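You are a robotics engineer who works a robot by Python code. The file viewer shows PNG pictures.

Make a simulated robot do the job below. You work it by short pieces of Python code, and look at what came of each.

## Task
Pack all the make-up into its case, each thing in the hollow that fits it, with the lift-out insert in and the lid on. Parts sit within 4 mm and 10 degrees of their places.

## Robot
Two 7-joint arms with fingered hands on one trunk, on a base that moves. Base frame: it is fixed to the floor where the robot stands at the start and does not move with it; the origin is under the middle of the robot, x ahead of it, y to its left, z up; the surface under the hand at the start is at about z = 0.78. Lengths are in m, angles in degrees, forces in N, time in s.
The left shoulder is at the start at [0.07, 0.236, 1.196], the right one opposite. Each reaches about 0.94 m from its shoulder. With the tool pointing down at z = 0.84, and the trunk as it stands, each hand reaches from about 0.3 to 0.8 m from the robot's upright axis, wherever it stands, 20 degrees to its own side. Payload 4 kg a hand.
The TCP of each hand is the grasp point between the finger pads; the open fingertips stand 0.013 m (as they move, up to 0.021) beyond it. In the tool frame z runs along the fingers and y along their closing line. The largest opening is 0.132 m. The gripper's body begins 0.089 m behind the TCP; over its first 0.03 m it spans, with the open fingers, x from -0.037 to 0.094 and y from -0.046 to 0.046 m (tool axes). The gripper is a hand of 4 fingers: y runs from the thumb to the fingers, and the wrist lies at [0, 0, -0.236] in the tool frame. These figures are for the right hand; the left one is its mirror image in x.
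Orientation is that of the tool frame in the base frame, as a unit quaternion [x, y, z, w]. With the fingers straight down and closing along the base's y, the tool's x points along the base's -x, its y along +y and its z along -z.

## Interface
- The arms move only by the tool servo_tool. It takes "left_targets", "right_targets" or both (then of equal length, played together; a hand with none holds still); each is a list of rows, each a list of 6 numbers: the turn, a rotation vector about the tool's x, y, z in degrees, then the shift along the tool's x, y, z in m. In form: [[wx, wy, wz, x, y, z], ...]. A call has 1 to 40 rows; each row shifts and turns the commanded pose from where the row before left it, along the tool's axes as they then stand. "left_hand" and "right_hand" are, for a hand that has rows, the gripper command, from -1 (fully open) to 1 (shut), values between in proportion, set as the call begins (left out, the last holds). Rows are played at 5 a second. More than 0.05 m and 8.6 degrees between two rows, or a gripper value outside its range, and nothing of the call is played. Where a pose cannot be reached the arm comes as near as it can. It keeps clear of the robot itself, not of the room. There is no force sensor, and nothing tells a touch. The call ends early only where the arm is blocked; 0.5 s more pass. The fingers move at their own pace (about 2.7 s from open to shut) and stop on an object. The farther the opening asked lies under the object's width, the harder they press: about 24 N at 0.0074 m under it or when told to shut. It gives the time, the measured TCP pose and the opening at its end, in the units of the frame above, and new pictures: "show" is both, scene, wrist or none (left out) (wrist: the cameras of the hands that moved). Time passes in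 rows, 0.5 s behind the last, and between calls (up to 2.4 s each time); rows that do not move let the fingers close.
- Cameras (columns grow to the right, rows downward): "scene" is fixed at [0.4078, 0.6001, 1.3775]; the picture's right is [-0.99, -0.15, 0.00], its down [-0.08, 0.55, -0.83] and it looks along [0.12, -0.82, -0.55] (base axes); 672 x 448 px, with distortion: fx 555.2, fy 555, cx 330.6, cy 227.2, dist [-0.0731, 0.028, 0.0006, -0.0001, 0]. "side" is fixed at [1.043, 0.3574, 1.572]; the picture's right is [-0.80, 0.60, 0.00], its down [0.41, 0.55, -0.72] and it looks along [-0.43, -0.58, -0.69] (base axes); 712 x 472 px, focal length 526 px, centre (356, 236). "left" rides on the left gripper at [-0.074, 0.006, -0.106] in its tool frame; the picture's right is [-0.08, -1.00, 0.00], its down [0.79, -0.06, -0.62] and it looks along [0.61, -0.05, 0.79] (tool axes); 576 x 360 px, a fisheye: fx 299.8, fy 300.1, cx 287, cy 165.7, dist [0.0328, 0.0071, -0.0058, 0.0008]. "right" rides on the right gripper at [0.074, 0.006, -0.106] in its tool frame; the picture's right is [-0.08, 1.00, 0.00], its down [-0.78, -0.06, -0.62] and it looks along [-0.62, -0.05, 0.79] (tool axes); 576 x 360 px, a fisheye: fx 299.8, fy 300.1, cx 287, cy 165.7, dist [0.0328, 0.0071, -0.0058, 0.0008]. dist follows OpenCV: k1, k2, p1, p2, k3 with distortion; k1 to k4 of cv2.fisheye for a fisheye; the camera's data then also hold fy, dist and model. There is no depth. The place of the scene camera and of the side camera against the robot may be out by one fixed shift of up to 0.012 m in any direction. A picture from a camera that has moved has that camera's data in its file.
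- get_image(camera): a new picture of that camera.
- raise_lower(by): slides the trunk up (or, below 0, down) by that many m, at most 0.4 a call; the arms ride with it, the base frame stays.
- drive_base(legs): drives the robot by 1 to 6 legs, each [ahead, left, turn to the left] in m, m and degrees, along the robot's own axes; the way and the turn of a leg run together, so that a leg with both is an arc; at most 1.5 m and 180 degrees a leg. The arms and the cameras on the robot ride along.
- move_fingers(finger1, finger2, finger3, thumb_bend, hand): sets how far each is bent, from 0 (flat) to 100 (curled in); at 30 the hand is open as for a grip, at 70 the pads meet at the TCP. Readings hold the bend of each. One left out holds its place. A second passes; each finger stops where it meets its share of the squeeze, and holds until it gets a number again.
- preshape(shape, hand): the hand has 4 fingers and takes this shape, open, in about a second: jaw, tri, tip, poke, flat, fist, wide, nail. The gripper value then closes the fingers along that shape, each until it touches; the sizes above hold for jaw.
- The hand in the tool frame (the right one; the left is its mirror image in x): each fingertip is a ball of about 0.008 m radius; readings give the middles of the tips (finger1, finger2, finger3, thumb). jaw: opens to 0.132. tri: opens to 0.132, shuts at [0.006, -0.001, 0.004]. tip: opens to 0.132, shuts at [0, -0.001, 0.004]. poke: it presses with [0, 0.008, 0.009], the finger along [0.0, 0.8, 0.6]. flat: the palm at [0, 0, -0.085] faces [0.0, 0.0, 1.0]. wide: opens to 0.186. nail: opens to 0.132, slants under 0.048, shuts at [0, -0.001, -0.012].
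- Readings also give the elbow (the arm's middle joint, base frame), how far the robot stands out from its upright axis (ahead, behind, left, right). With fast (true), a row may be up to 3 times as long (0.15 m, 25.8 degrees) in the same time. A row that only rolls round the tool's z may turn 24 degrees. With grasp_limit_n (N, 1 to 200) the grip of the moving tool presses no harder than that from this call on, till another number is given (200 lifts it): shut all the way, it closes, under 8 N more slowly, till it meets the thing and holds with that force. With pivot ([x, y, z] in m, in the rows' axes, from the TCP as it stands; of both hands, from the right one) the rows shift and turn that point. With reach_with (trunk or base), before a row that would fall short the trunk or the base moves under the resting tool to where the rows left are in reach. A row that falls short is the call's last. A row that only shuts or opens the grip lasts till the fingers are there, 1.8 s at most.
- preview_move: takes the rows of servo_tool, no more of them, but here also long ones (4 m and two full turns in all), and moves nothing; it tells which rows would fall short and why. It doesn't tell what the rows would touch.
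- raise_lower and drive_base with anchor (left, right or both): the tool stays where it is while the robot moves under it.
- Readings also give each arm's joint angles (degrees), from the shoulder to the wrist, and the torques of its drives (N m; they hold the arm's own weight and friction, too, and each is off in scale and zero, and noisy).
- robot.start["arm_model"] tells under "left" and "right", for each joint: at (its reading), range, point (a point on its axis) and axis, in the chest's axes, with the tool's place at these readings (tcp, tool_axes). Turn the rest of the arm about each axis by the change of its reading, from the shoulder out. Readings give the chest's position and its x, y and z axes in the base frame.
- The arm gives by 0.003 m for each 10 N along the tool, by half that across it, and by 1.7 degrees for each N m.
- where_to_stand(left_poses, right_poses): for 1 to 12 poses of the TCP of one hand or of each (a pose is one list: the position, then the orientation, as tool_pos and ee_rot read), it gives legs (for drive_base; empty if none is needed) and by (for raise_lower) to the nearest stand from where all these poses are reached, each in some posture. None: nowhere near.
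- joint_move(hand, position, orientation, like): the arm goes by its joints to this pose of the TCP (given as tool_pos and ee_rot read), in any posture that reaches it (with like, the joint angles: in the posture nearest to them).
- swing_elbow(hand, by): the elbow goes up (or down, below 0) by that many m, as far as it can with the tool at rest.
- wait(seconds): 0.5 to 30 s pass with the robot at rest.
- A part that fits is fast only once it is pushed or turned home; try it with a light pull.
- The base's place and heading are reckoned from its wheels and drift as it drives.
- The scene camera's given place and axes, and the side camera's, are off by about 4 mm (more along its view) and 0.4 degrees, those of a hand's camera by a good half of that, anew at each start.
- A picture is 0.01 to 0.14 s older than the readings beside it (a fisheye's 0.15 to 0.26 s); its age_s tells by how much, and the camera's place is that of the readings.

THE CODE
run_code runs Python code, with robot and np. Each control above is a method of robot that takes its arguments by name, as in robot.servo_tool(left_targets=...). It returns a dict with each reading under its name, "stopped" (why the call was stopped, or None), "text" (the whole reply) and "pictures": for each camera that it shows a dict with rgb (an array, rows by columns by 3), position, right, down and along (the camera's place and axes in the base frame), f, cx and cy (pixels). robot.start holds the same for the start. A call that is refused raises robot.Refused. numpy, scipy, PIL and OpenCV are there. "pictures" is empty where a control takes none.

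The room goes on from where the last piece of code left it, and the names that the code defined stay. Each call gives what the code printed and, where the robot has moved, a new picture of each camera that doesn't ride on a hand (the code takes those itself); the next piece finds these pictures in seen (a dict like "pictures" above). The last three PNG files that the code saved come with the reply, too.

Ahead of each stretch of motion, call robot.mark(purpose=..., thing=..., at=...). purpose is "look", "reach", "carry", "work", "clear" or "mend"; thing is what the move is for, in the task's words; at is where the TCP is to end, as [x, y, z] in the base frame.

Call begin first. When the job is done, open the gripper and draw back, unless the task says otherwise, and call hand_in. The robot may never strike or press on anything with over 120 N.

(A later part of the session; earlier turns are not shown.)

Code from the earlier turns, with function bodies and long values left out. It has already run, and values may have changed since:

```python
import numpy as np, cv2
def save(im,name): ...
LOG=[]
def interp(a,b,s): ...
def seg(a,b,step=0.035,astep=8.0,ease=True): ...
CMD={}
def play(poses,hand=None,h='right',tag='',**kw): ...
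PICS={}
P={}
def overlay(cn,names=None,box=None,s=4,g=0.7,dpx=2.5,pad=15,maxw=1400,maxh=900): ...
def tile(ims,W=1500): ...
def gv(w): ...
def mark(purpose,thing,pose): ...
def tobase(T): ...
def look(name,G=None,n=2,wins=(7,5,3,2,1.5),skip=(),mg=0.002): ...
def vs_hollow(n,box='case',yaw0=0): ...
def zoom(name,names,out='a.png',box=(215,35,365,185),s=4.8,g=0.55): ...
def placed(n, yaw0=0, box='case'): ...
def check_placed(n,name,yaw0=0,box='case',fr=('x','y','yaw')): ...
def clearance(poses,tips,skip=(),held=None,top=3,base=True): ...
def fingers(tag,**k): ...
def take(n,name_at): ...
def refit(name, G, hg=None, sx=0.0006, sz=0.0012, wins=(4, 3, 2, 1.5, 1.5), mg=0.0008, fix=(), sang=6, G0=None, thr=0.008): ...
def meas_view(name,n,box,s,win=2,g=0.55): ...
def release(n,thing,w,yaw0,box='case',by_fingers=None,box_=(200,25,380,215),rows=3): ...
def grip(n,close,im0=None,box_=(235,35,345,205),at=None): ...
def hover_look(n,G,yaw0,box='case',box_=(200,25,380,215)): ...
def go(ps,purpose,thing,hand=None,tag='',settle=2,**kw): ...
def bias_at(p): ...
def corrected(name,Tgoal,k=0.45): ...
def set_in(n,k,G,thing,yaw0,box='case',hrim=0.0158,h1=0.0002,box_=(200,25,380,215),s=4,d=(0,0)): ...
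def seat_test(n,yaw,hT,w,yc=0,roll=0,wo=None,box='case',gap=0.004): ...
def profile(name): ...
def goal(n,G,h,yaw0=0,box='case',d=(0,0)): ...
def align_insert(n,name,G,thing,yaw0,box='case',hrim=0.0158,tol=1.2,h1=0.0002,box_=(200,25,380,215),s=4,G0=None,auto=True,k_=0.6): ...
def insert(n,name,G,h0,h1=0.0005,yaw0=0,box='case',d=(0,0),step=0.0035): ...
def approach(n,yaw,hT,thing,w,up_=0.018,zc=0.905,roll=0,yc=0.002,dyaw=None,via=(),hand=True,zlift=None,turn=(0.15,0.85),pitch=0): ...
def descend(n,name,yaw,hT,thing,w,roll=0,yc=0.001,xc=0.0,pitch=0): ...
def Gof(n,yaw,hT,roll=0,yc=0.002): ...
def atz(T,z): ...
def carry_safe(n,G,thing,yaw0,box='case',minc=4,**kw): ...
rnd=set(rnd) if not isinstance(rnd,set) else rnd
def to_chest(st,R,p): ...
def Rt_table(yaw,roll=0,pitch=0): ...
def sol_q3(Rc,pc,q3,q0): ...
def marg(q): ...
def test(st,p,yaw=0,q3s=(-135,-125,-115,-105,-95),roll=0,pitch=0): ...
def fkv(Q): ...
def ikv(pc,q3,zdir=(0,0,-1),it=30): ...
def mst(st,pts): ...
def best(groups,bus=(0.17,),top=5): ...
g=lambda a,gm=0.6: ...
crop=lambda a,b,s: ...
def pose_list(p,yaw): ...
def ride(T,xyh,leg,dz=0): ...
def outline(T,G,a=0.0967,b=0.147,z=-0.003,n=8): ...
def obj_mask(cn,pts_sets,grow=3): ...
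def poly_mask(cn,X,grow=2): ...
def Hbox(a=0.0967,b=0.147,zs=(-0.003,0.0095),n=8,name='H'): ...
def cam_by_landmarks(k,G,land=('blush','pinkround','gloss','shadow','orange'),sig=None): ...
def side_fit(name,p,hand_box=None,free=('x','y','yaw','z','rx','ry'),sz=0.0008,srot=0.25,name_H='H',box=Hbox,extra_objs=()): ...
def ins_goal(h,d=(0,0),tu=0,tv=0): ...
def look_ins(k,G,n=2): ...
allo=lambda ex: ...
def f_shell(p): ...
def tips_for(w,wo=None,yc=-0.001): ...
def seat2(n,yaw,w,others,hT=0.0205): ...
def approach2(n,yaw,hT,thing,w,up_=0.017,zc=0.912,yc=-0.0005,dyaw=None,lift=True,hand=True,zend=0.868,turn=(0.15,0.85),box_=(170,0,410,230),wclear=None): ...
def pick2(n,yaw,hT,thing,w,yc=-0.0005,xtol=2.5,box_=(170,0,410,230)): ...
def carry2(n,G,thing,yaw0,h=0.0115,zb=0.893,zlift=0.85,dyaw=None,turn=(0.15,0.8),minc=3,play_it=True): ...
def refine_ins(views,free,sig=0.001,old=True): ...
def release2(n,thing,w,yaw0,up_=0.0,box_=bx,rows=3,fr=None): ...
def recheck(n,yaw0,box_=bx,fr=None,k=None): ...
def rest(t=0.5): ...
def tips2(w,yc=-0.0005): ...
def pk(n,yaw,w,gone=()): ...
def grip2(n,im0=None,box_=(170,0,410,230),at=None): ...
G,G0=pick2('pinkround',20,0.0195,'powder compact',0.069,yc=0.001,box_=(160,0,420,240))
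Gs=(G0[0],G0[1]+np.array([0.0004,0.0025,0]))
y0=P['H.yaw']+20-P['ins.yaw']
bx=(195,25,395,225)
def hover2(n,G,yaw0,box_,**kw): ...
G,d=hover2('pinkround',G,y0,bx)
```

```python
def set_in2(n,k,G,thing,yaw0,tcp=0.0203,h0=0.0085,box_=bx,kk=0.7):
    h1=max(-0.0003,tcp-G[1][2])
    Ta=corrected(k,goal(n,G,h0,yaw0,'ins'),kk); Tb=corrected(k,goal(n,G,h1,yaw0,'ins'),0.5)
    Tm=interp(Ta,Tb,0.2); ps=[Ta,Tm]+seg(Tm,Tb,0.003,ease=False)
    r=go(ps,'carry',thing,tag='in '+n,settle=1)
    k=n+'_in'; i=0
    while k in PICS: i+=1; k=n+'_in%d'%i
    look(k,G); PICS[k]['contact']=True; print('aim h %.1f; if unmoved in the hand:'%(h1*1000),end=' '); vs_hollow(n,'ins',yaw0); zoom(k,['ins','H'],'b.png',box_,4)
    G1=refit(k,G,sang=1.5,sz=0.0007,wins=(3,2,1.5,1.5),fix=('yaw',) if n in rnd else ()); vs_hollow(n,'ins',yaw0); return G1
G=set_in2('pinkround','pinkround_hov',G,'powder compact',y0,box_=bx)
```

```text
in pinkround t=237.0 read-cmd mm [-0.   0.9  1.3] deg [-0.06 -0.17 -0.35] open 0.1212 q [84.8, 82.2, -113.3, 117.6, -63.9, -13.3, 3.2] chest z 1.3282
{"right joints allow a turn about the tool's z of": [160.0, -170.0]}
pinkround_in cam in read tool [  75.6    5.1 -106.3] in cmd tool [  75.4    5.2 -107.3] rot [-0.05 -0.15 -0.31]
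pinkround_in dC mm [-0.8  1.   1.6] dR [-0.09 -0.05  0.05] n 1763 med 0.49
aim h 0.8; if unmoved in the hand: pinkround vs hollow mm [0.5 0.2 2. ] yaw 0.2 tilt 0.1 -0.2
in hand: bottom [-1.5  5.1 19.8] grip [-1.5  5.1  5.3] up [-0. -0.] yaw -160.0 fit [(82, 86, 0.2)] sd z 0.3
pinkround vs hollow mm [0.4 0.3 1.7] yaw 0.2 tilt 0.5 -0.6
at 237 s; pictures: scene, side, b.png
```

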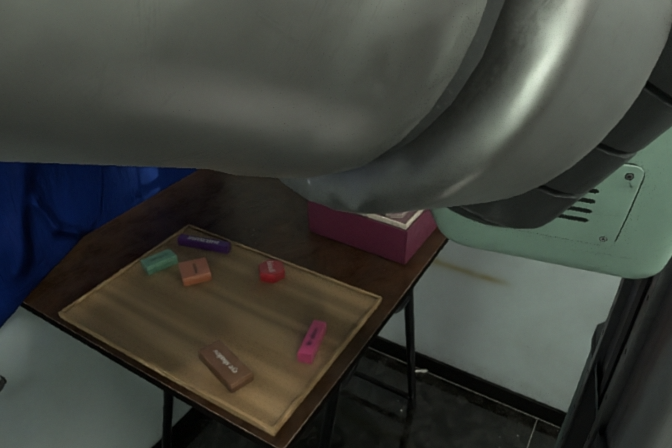

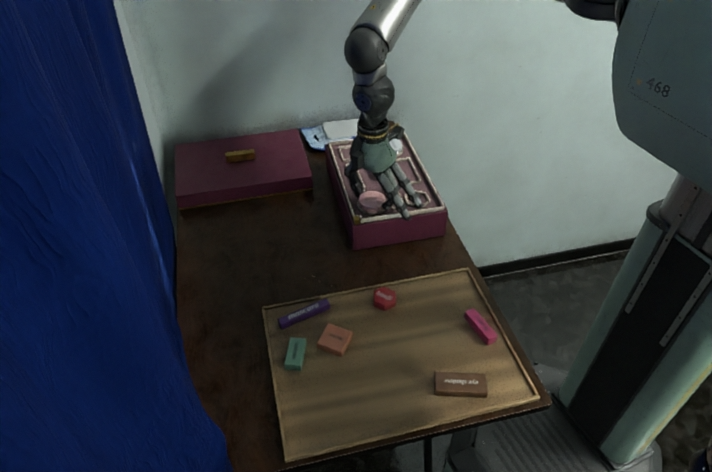

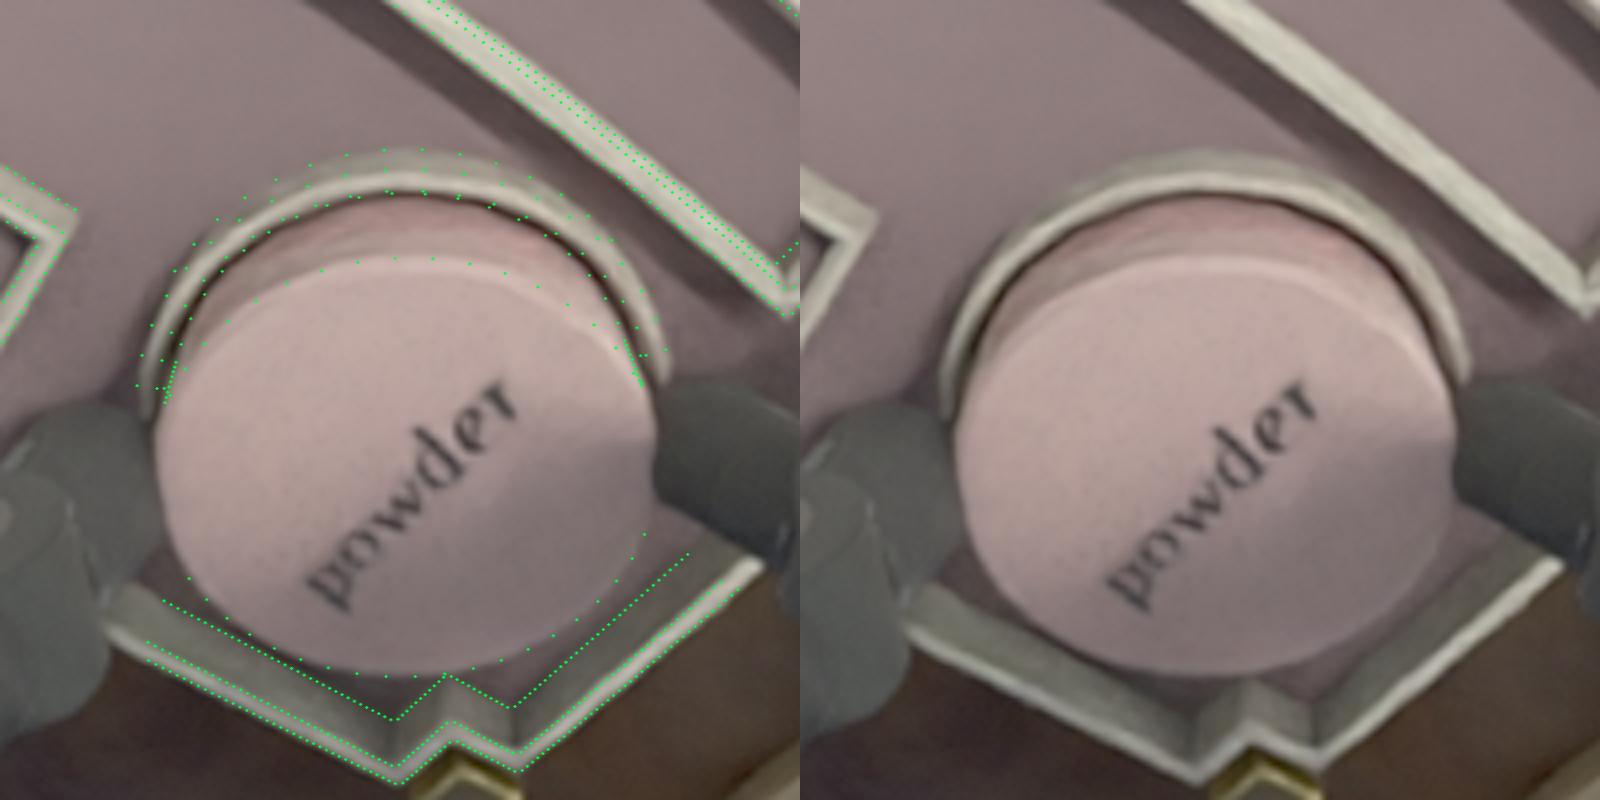

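```python
def release2(n,thing,w,yaw0,up_=0.0,box_=bx,rows=4,fr=None):
    T=(CMD['right'][0],CMD['right'][1]+[0,0,up_]); mark('clear',thing,T)
    r=play([T]*rows,hand=gv(w),tag='release '+n); print(np.round(np.array(r['right_fingertips'])*1000,1).tolist())
    m=placed(n,yaw0,'ins'); P[m+'.x'],P[m+'.y']=0.5*(P[m+'.x']+P['H.x']),0.5*(P[m+'.y']+P['H.y'])
    look(n+'_rel',skip=(m,)); check_placed(n,n+'_rel',yaw0,'ins',fr=fr or (('x','y','dz','rx','ry') if n in rnd else ('x','y','yaw','dz','rx','ry'))); zoom(n+'_rel',['ins',m],'c.png',box_,4)
    P[m+'.dz']=P[m+'.rx']=P[m+'.ry']=0.0
release2('pinkround','powder compact',0.072,y0,box_=bx,rows=5)
```

```text
release pinkround t=239.2 read-cmd mm [-0.3  0.8  1.5] deg [-0.06 -0.17 -0.35] open 0.0731 q [84.8, 82.3, -113.3, 117.6, -63.9, -13.3, 3.2] chest z 1.3282
{"right joints allow a turn about the tool's z of": [160.0, -170.0]}
[[22.6, 102.9, -12.4], [-0.4, 44.6, 5.1], [-22.6, 103.6, -11.9], [0.0, -45.0, 2.8]]
pinkround_rel cam in read tool [  75.6    5.1 -106.4] in cmd tool [  75.7    5.4 -107.6] rot [-0.04 -0.15 -0.31]
pinkround_rel dC mm [-1.2  1.4  0.6] dR [-0.12 -0.04  0.06] n 1837 med 0.53
pinkround placed: off mm [ 0.9  1.5 -2.3] yaw 0.0 tilt 2.0 0.7 [(94, 100, 0.47345033161489847)]
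at 239 s; pictures: scene, side, c.png
```

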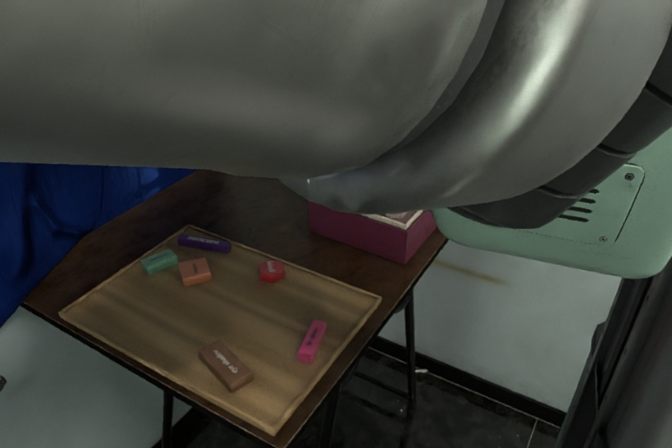

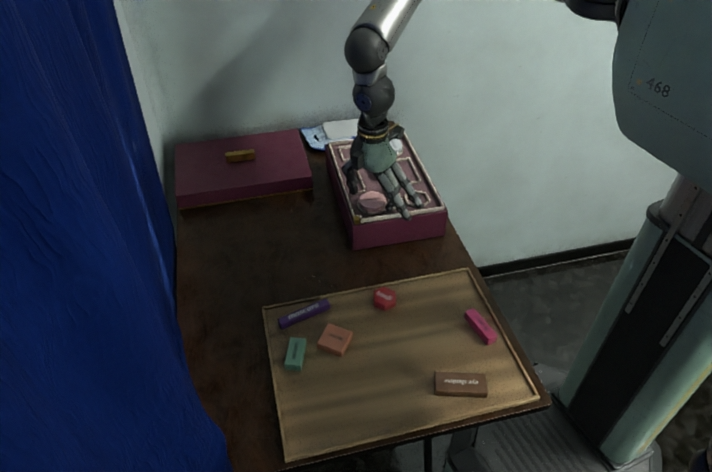

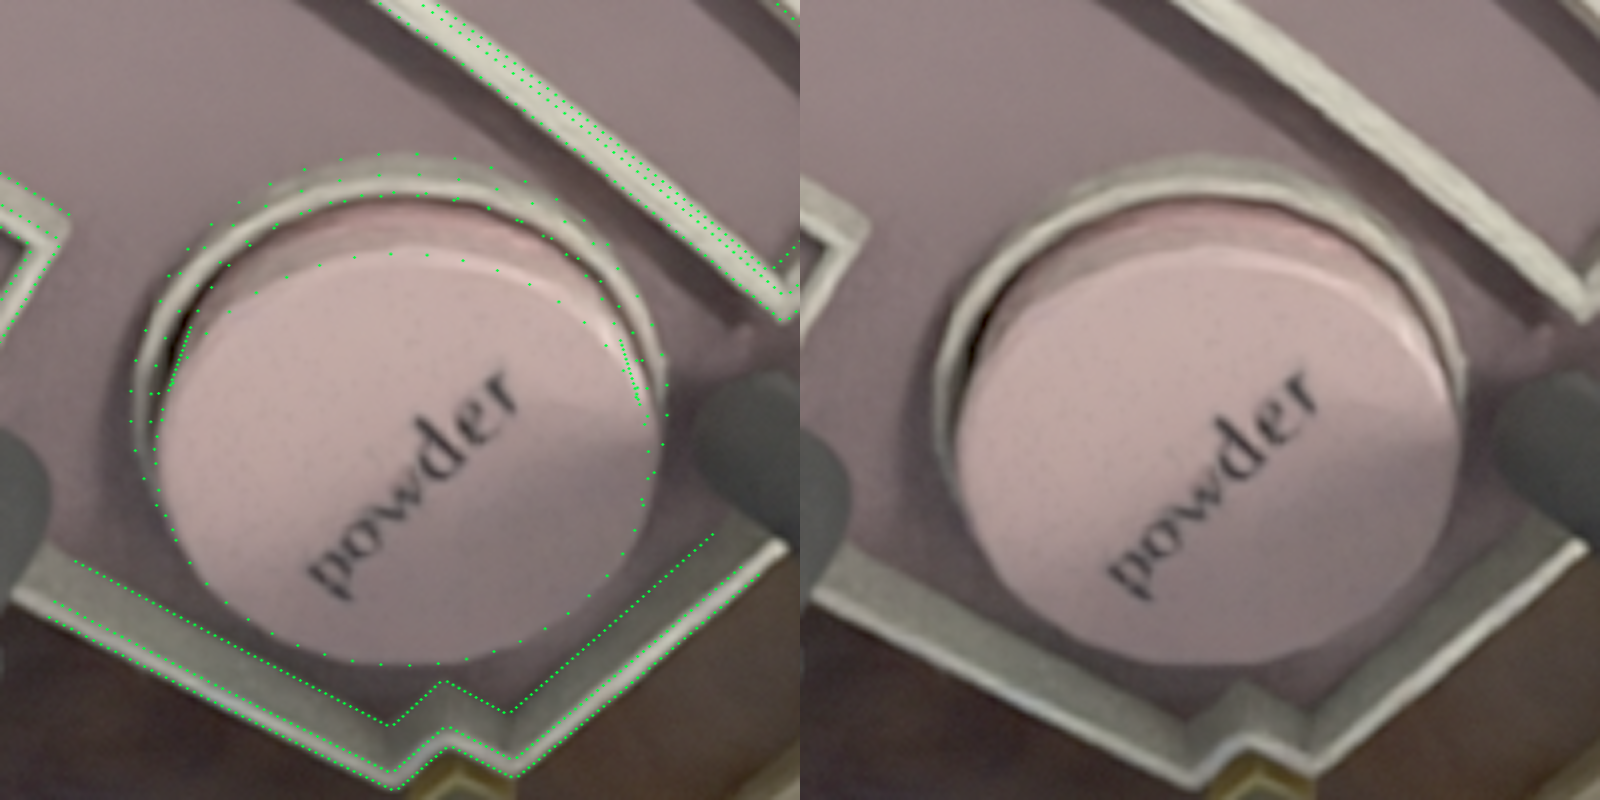

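```python
check_placed('pinkround','pinkround_rel',y0,'ins',fr=('x','y'))
approach2('orange',53,0.0185,'square blusher',0.062,yc=0.002,up_=0.017,hand=False,wclear=0.073,zc=0.905,box_=(160,0,420,240))
```

```text
pinkround placed: off mm [1.5 1.2 0. ] yaw 0.0 tilt 0.0 0.0 [(66, 101, 0.44635384359983576)]
14 clear [('orange::f2', 13.0, 11), ('mint::f4', 13.8, 11), ('pinkround_p::f4', 27.1, 0), ('ins:edge:f4', 27.9, 0)] | at grasp [('mint::f4', 13.8, 0), ('mascara::f4', 28.0, 0), ('tray::f4', 69.5, 0)]
pre orange t=243.2 read-cmd mm [-0.9 -1.8  1.2] deg [ 0.2  -0.3  -0.07] open 0.0731 q [82.4, 28.1, -113.6, 82.9, -61.9, -3.6, 13.5] chest z 1.325
{"right joints allow a turn about the tool's z of": [170.0, -200.0]}
[[22.6, 102.9, -12.4], [-0.4, 44.6, 5.1], [-22.6, 103.6, -11.9], [0.0, -45.0, 2.8]]
orange_pre cam in read tool [  73.2    6.5 -108. ] in cmd tool [  75.8    6.4 -108.8] rot [ 0.06 -0.23 -0.08]
orange_pre dC mm [-1.9  0.9  1.2] dR [-0.01 -0.08 -0.01] n 665 med 0.39
orange {'x': 733.7, 'y': 185.5, 'yaw': 52.8, 'a': 47.7, 'h': 15.9}
(244, 248, 0.577045524213676)
orange in tool mm [-0.4  2.7 23.1] tool yaw 52.8 tool z [ 0.009  0.003 -1.   ]
at 243 s; pictures: scene, side, a.png
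```

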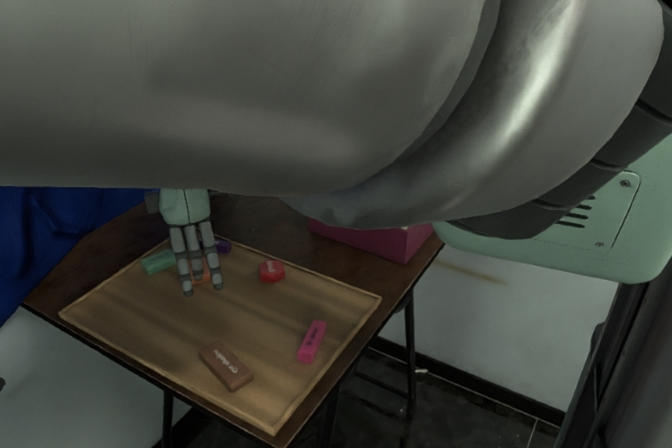

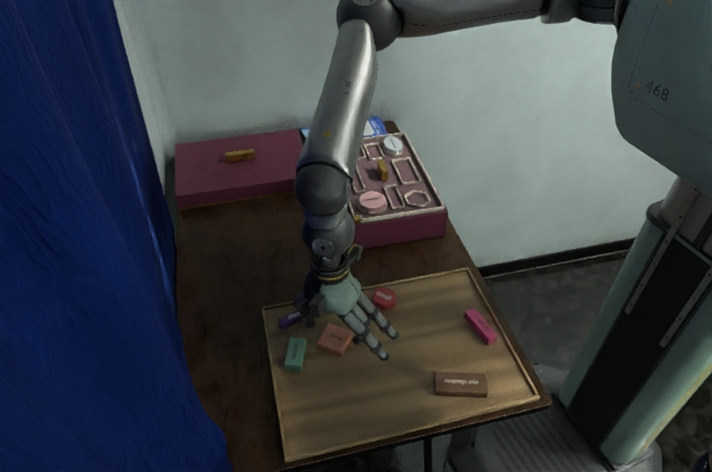

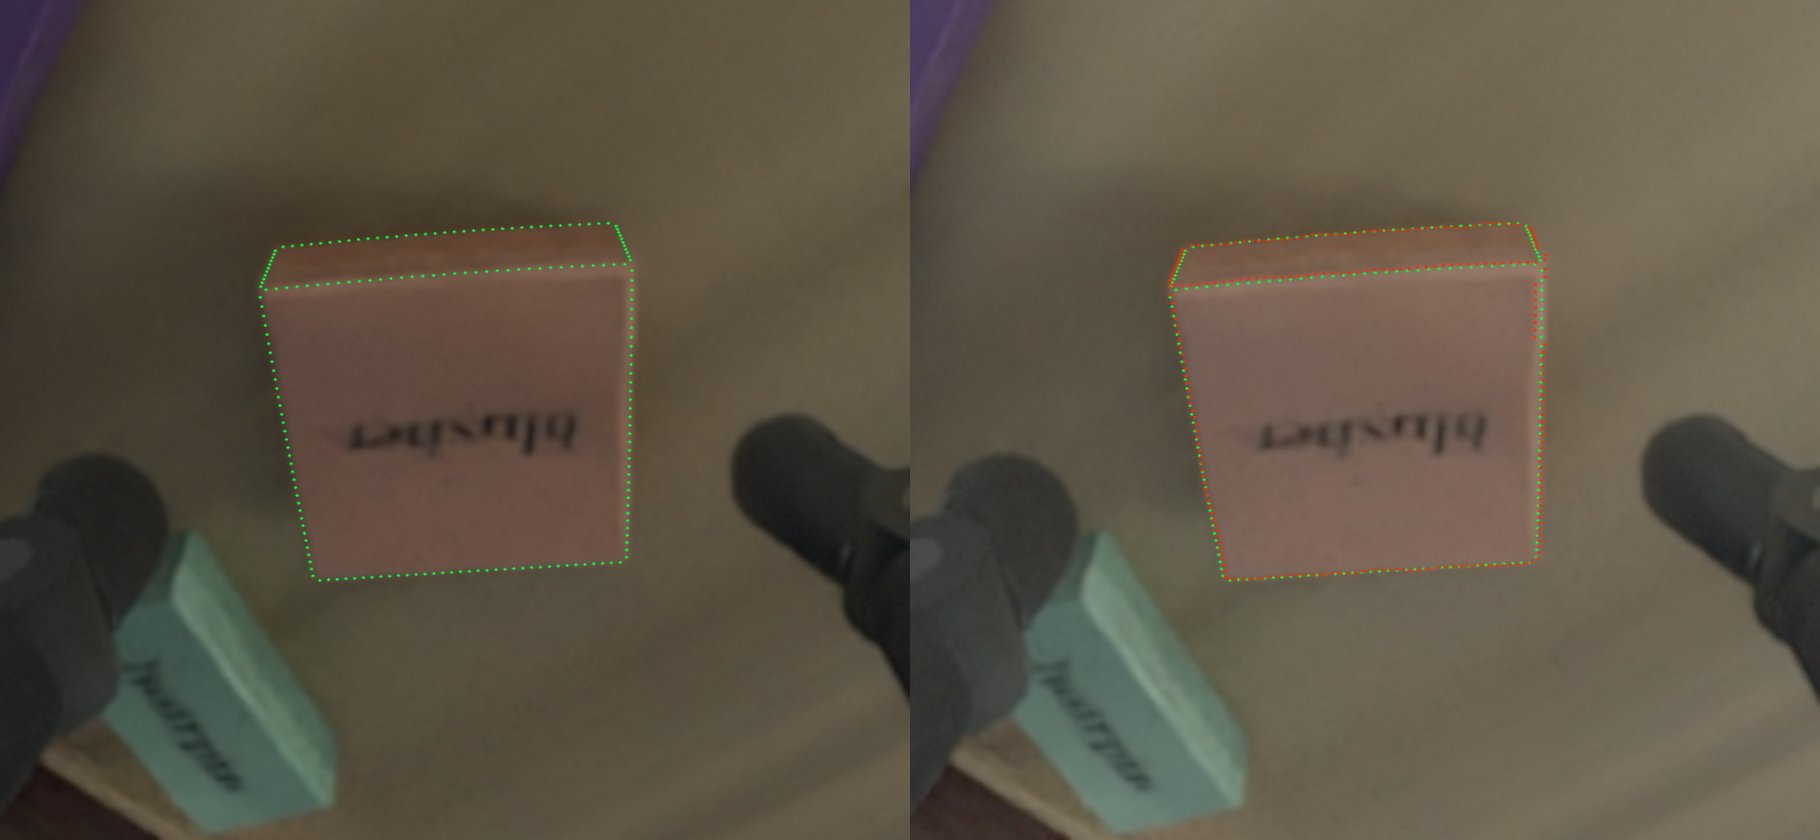

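```python
D=np.array([[r['right_bend'][1],r['right_fingertips'][1][1],r['right_bend'][3],r['right_fingertips'][3][1]] for r in LOG if r.get('tag','').startswith(('pre ','at ','off')) and 'right_bend' in r])
cf=np.polyfit(D[:,1],D[:,0],1); ct=np.polyfit(D[:,3],D[:,2],1); print(cf,ct,np.std(np.polyval(cf,D[:,1])-D[:,0]),np.std(np.polyval(ct,D[:,3])-D[:,2]))
def grip2(n,im0=None,box_=(170,0,410,230),at=None):
    at=at or n+'_at'; t0_=np.array(LOG[-1]['right_fingertips'])
    r=fingers('pinch',finger2=75,thumb_bend=75); t1=np.array(r['right_fingertips'])
    G0=take(n,at); yc=0.5*(t1[1,1]+t1[3,1])+0.0016; Gs=(G0[0],np.array([G0[1][0],yc,G0[1][2]]))
    look(n+'_grip',Gs); G=refit(n+'_grip',Gs,sx=0.0012,sz=0.0007,sang=2.5,wins=(4,3,2,1.5,1.5),fix=('yaw',) if n in rnd else ())
    save(tile(([im0] if im0 is not None else [])+[meas_view(n+'_grip','H',box_,3.5)],2000),'a.png'); return G,G0
G,G0=pick2('orange',52.8,0.0183,'square blusher',0.063,yc=0.0025,box_=(160,0,420,240),xtol=3.5)
```

```text
[-590.31    74.393] [601.346  75.843] 0.4208374073782329 0.5080458471936197
clear [('orange::f2', 4.4, 3), ('mint::f4', 10.6, 3), ('mascara::f4', 29.1, 3)]
at orange t=244.6 read-cmd mm [-2.7  0.6  1.6] deg [ 0.3  -0.39 -0.19] open 0.063 q [80.5, 27.0, -114.1, 80.5, -60.3, -4.1, 12.3] chest z 1.325
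{"right joints allow a turn about the tool's z of": [170.0, -200.0]}
orange_at cam in read tool [  73.8    4.6 -107.1] in cmd tool [  75.7    7.4 -108.1] rot [ 0.15 -0.46 -0.35]
orange_at dC mm [-2.4 -0.1  1.7] dR [ 0.01  0.19 -0.13] n 670 med 0.35
orange {'x': 733.6, 'y': 185.6, 'yaw': 52.7, 'a': 47.7, 'h': 16.0}
(264, 277, 0.6313442362251371)
orange in tool mm [-1.1  2.2  5.8] tool yaw 52.8 tool z [ 0.004  0.004 -1.   ]
pinch t 246.1 [[22.7, 103.3, -11.4], [0.3, 33.2, 5.2], [-22.6, 103.6, -11.9], [-0.5, -28.5, 6.5]] [1.0, 55.0, 1.0, 61.0] 0.1199
orange_grip cam in read tool [  74.     6.6 -106. ] in cmd tool [  74.     8.4 -109.3] rot [ 0.22 -0.   -0.32]
orange_grip dC mm [-2.3 -0.6  2.6] dR [ 0.34 -0.08 -0.11] n 649 med 0.3
in hand: bottom [-0.4  3.5 19.1] grip [-0.6  3.3  5.1] up [-0.9 -1.1] yaw -179.9 fit [(236, 239, 0.3)] sd z 0.3
at 246 s; pictures: scene, side, a.png
```

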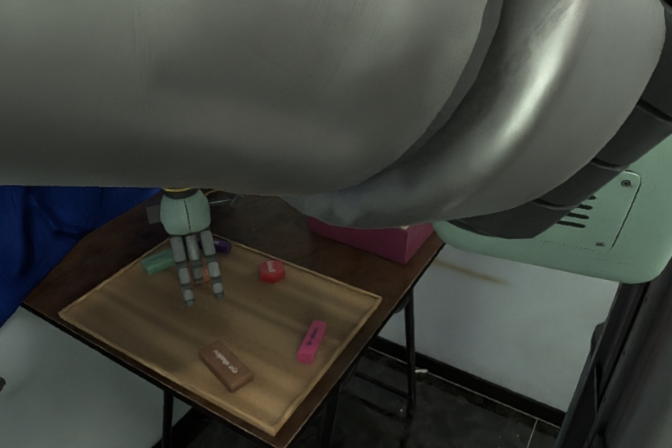

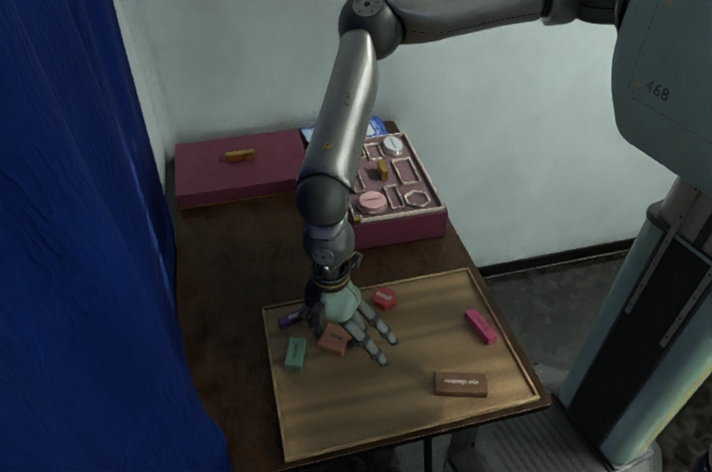

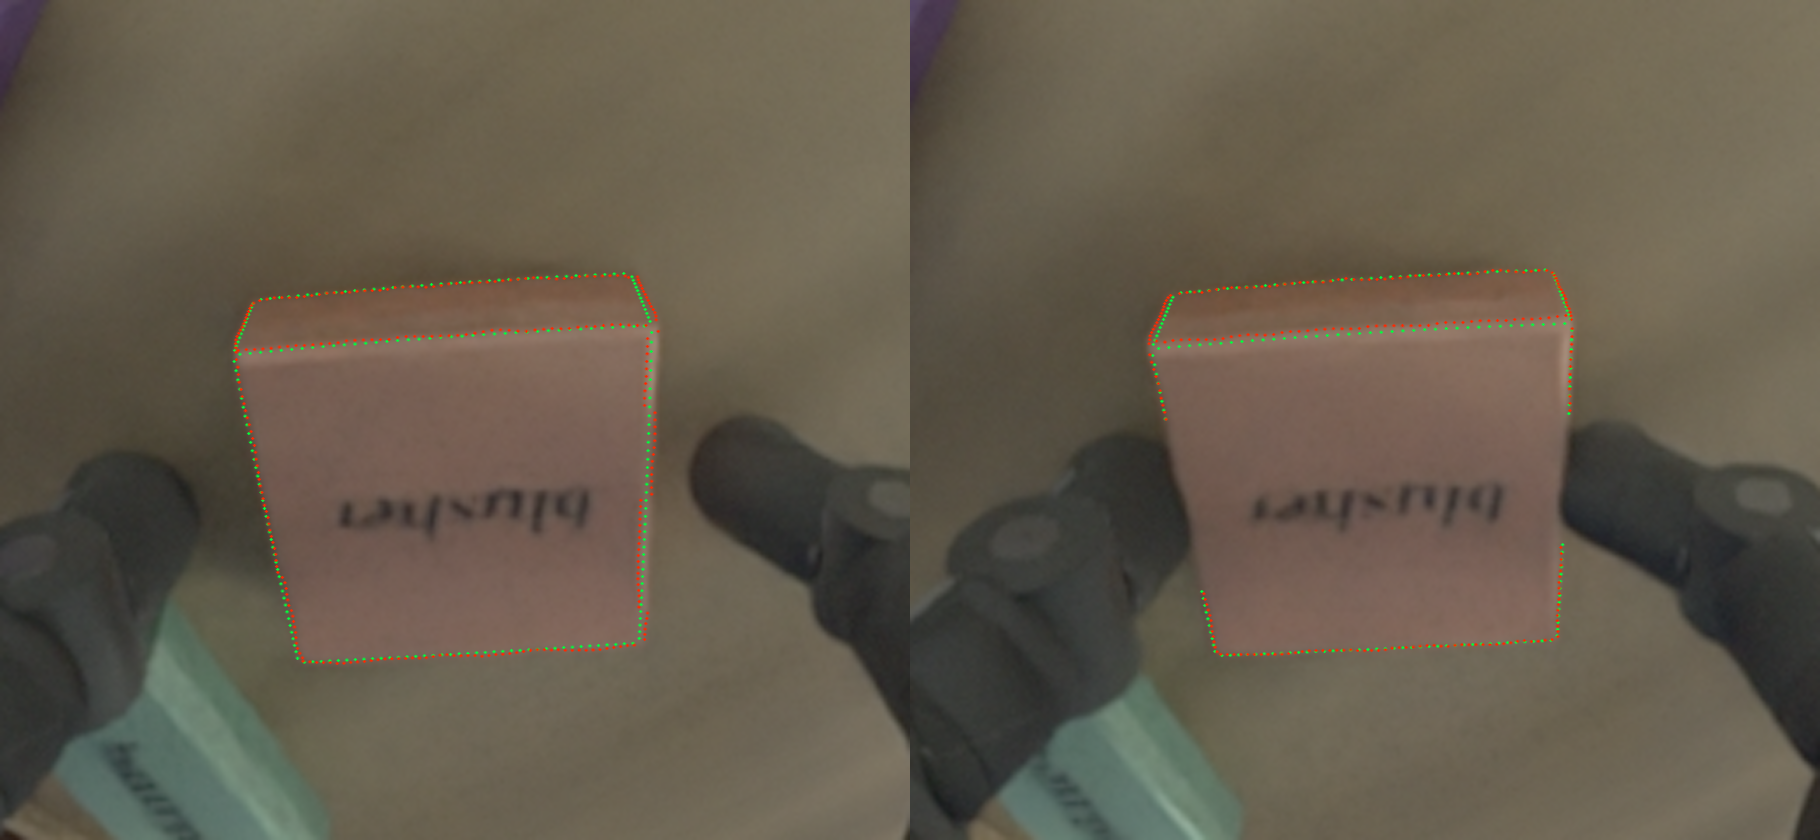

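```python
carry2('orange',G,'square blusher',-90,zb=0.890,h=0.0115)
bx=(195,25,395,225)
G,d=hover2('orange',G,-90,bx)
```

```text
19 end yaw 89.1 [ 1.1 -0.9  0. ] clear [('ins:orange:held', 3.7, 17), ('shell:wall:held', 14.3, 17), ('oval_p::f1', 14.5, 17), ('pinkround_p::held', 22.2, 9), ('mint::held', 25.3, 0)]
seated [('ins:orange:f4', -1.2, 0), ('oval_p::f1', 5.1, 0), ('shell:wall:f4', 8.4, 0)]
hover orange t=251.2 read-cmd mm [1.3 2.  0.4] deg [ 0.01  0.   -0.26] open 0.1195 q [94.3, 98.4, -117.2, 96.8, -65.7, -2.6, -80.3] chest z 1.323
{"right joints allow a turn about the tool's z of": [250.0, -90.0]}
orange_hov cam in read tool [  73.7    7.  -107.2] in cmd tool [  71.7    5.3 -107.6] rot [ 0.23 -0.05 -0.34]
orange_hov dC mm [-0.8  0.4  0.4] dR [ 0.04 -0.1  -0.08] n 1764 med 0.69
in hand: bottom [-0.5  4.1 19.6] grip [-0.5  3.4  5.4] up [-0.1 -2.7] yaw 179.4 fit [(236, 241, 0.36)] sd z 0.2
orange vs hollow mm [ 0.6  1.2 10.8] yaw 0.8 tilt 1.1 1.1
at 251 s; pictures: scene, side, a.png
```

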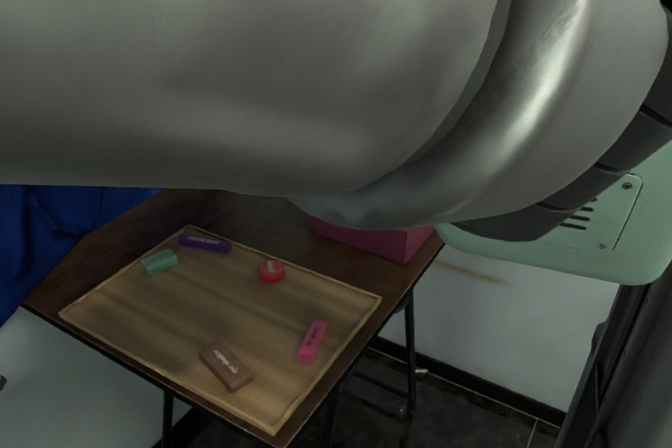

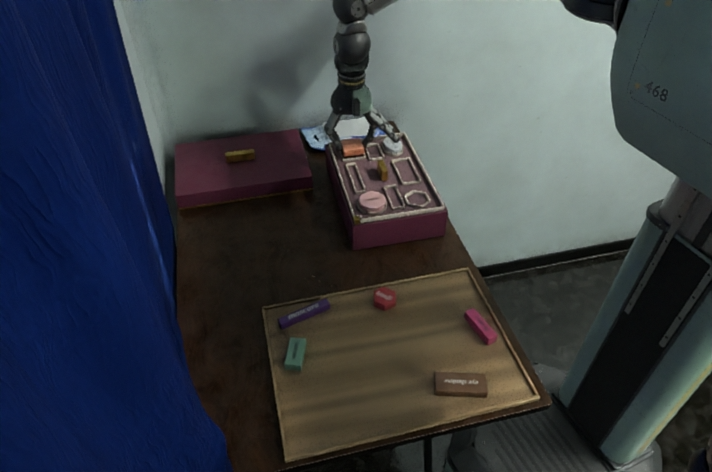

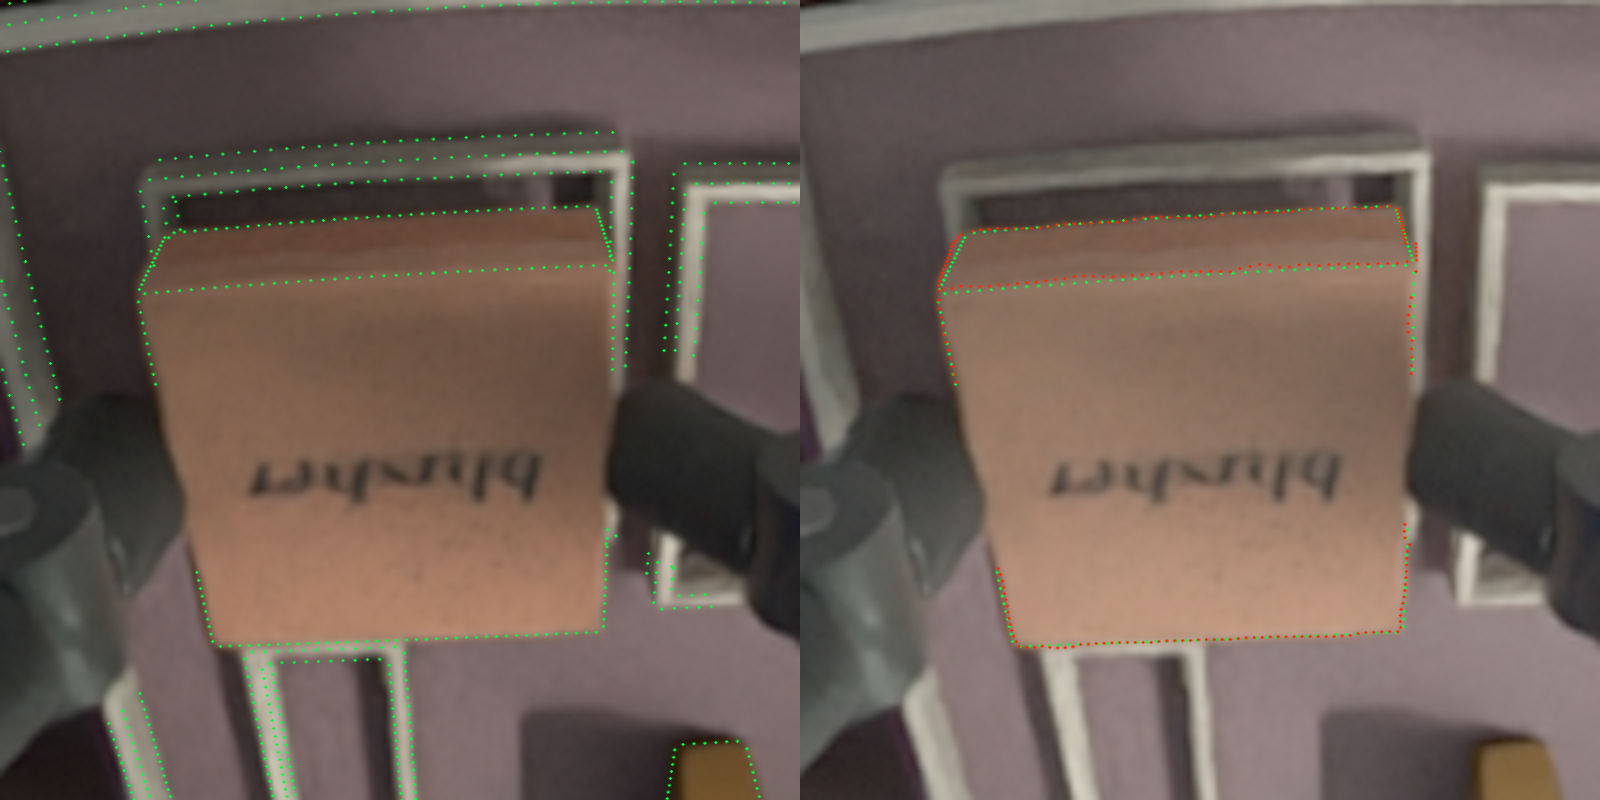

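```python
def align2(n,name,G,thing,yaw0,tcp,hrim=0.0088,tol=1.1,box_=bx,k_=0.6):
    T=corrected(name,goal(n,G,hrim,yaw0,'ins'),k_); r=go(seg(CMD['right'],T,0.002,1.0,ease=False),'carry',thing,tag='rim '+n,settle=2)
    k=n+'_rim'; i=0
    while k in PICS: i+=1; k=n+'_rim%d'%i
    look(k,G); G=refit(k,G,sx=0.0005,sz=0.0005,sang=1.0,wins=(2.5,2,1.5,1.5),fix=('yaw',) if n in rnd else ()); d=vs_hollow(n,'ins',yaw0); zoom(k,['ins','H'],'a.png',box_,4)
    if np.abs(d[:2]).max()<tol: G=set_in2(n,k,G,thing,yaw0,tcp,h0=hrim-0.001,box_=box_)
    else: print('NOT SET IN')
    return G,k
print(clearance([tobase(goal('orange',G,0.0028,-90,'ins'))],LOG[-1]['right_fingertips'],top=5))
G,k=align2('orange','orange_hov',G,'square blusher',-90,0.0215,box_=bx)
```

```text
[('ins:orange:f2', 1.2, 0), ('oval_p::f1', 5.1, 0), ('shell:wall:f2', 11.6, 0)]
rim orange t=252.0 read-cmd mm [-0.   0.8 -0. ] deg [ 0.28 -0.03 -0.16] open 0.1195 q [94.0, 99.6, -117.3, 98.3, -64.2, -4.6, -79.5] chest z 1.323
{"right joints allow a turn about the tool's z of": [250.0, -90.0]}
orange_rim cam in read tool [  73.3    6.6 -107.5] in cmd tool [  72.6    7.  -107.4] rot [ 0.25 -0.06 -0.29]
orange_rim dC mm [-1.4 -0.6 -0.5] dR [ 0.31 -0.1  -0.12] n 1765 med 0.73
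in hand: bottom [-0.2  4.2 19.1] grip [-0.3  3.6  4.6] up [-0.5 -2.5] yaw 179.5 fit [(237, 239, 0.33)] sd z 0.2
orange vs hollow mm [-0.9 -0.6  8.6] yaw -0.2 tilt -0.1 -0.4
in orange t=253.3 read-cmd mm [-0.7  0.6  0.6] deg [-0.   -0.05 -0.04] open 0.1194 q [93.3, 98.7, -118.2, 97.3, -62.9, -3.6, -79.6] chest z 1.323
{"right joints allow a turn about the tool's z of": [260.0, -90.0]}
orange_in cam in read tool [  73.9    6.4 -105.4] in cmd tool [  73.4    7.  -106. ] rot [-0.01 -0.2  -0.13]
orange_in dC mm [-0.9  0.2  0.4] dR [-0.06 -0.13  0.03] n 1747 med 0.64
aim h 2.4; if unmoved in the hand: orange vs hollow mm [-0.   0.1  1.9] yaw -0.0 tilt 0.0 -0.0
in hand: bottom [ 0.9  4.1 18.6] grip [0.  3.6 4.5] up [-3.4 -2. ] yaw 179.1 fit [(216, 225, 0.23)] sd z 0.2
orange vs hollow mm [ 0.  -1.   2.4] yaw 0.3 tilt -2.8 -0.5
at 253 s; pictures: scene, side, a.png, b.png
```

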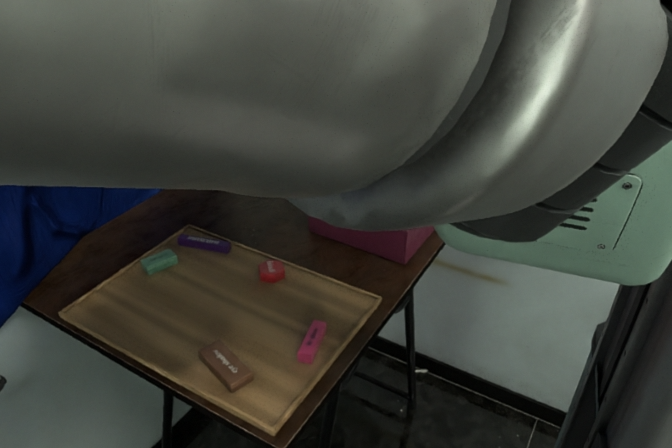

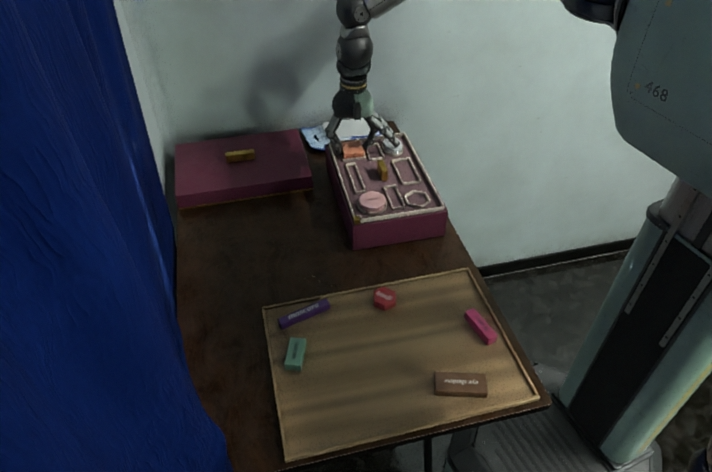

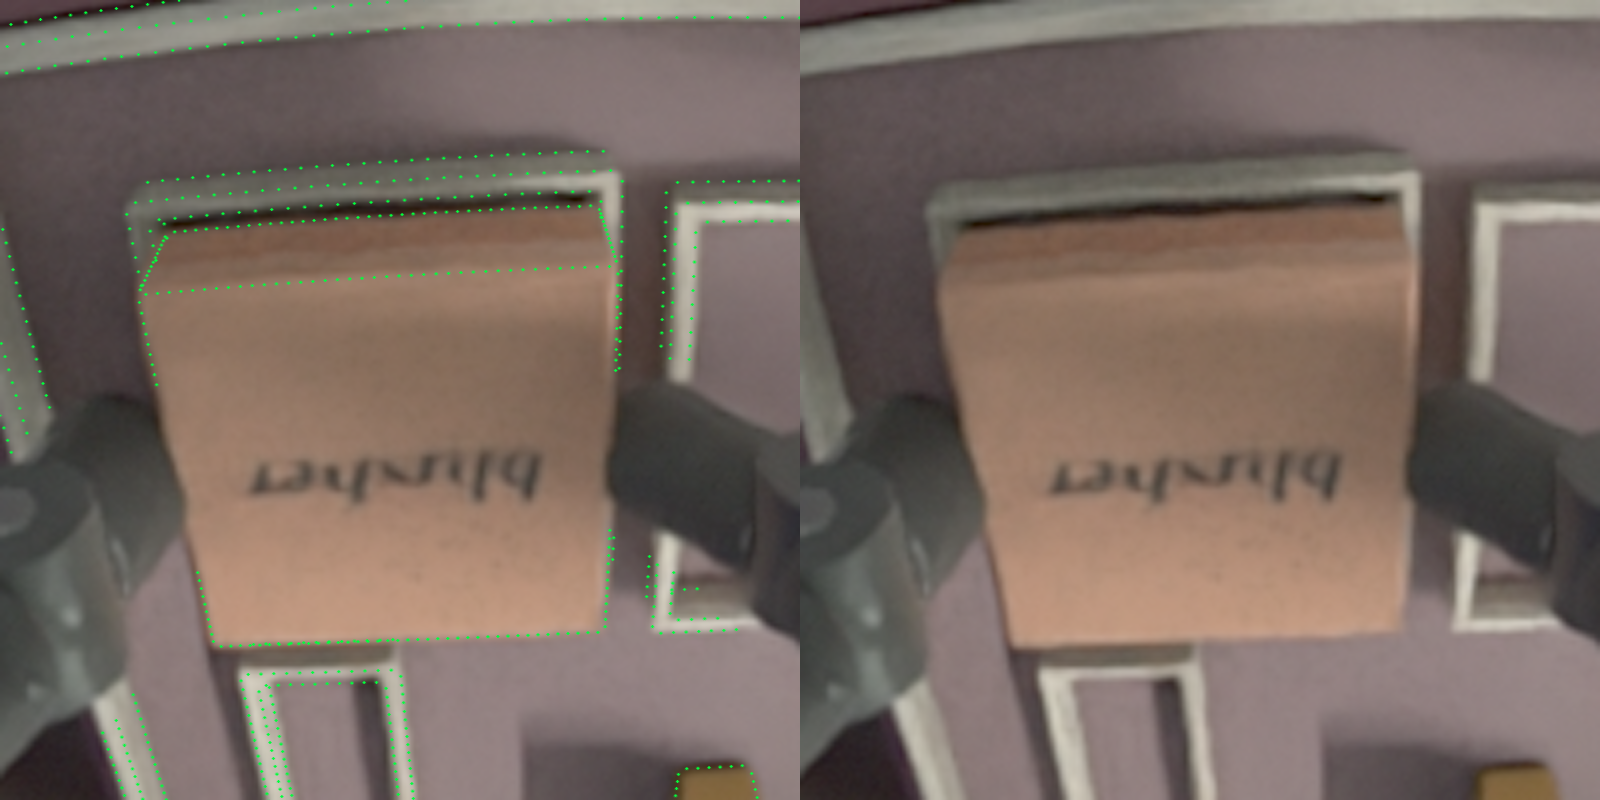

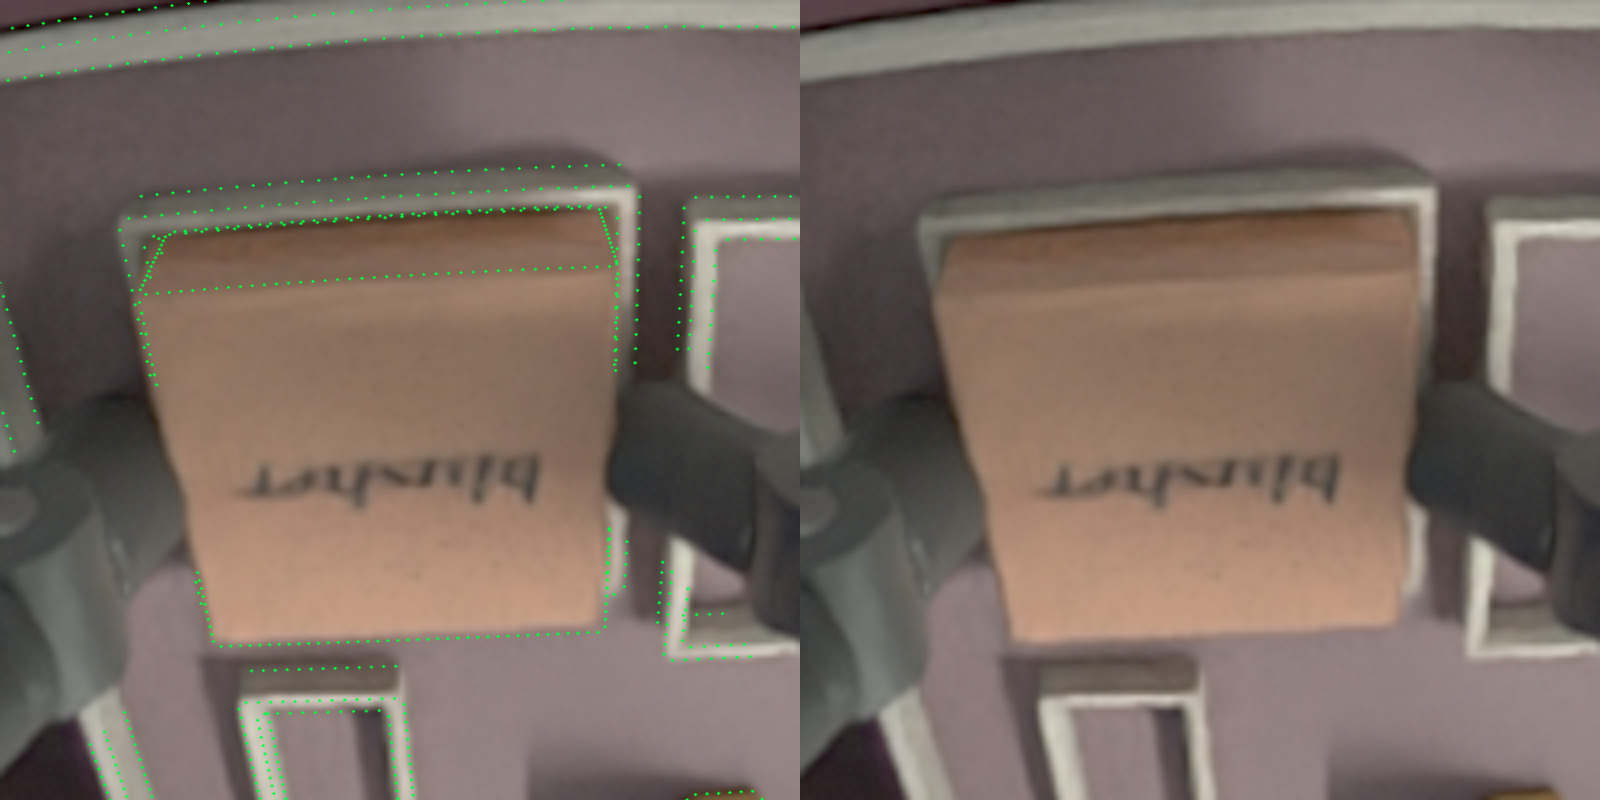

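```python
def release3(n,thing,yaw0,df=0.0065,dt=0.0065,box_=bx,fr=None):
    t=np.array(LOG[-1]['right_fingertips']); bf=float(np.polyval(cf,t[1,1]+df)); bt=float(np.polyval(ct,t[3,1]-dt)); print('bends',round(bf,1),round(bt,1))
    mark('clear',thing,CMD['right']); r=fingers('release '+n,finger2=round(bf,1),thumb_bend=round(bt,1))
    m=placed(n,yaw0,'ins'); P[m+'.x'],P[m+'.y']=0.5*(P[m+'.x']+P['H.x']),0.5*(P[m+'.y']+P['H.y'])
    look(n+'_rel',skip=(m,)); check_placed(n,n+'_rel',yaw0,'ins',fr=fr or (('x','y','dz','rx','ry') if n in rnd else ('x','y','yaw','dz','rx','ry'))); zoom(n+'_rel',['ins',m],'c.png',box_,4)
    P[m+'.dz']=P[m+'.rx']=P[m+'.ry']=0.0
release3('orange','square blusher',-90,box_=bx)
```

```text
bends 51.0 54.8
release orange t 254.6 [[22.7, 103.3, -11.4], [-0.2, 41.2, 5.5], [-22.6, 103.6, -11.9], [0.5, -41.4, 4.4]] [1.0, 50.0, 1.0, 46.0] 0.1329
orange_rel cam in read tool [  74.1    6.4 -106.8] in cmd tool [  73.7   10.8 -107.7] rot [-0.06 -0.09 -0.09]
orange_rel dC mm [-1.7  0.3  0.8] dR [-0.01 -0.13 -0.02] n 1791 med 0.72
orange placed: off mm [ 0.1  0.7 -1.6] yaw -0.4 tilt 1.1 0.2 [(217, 221, 0.25575355958808027)]
at 255 s; pictures: scene, side, c.png
```

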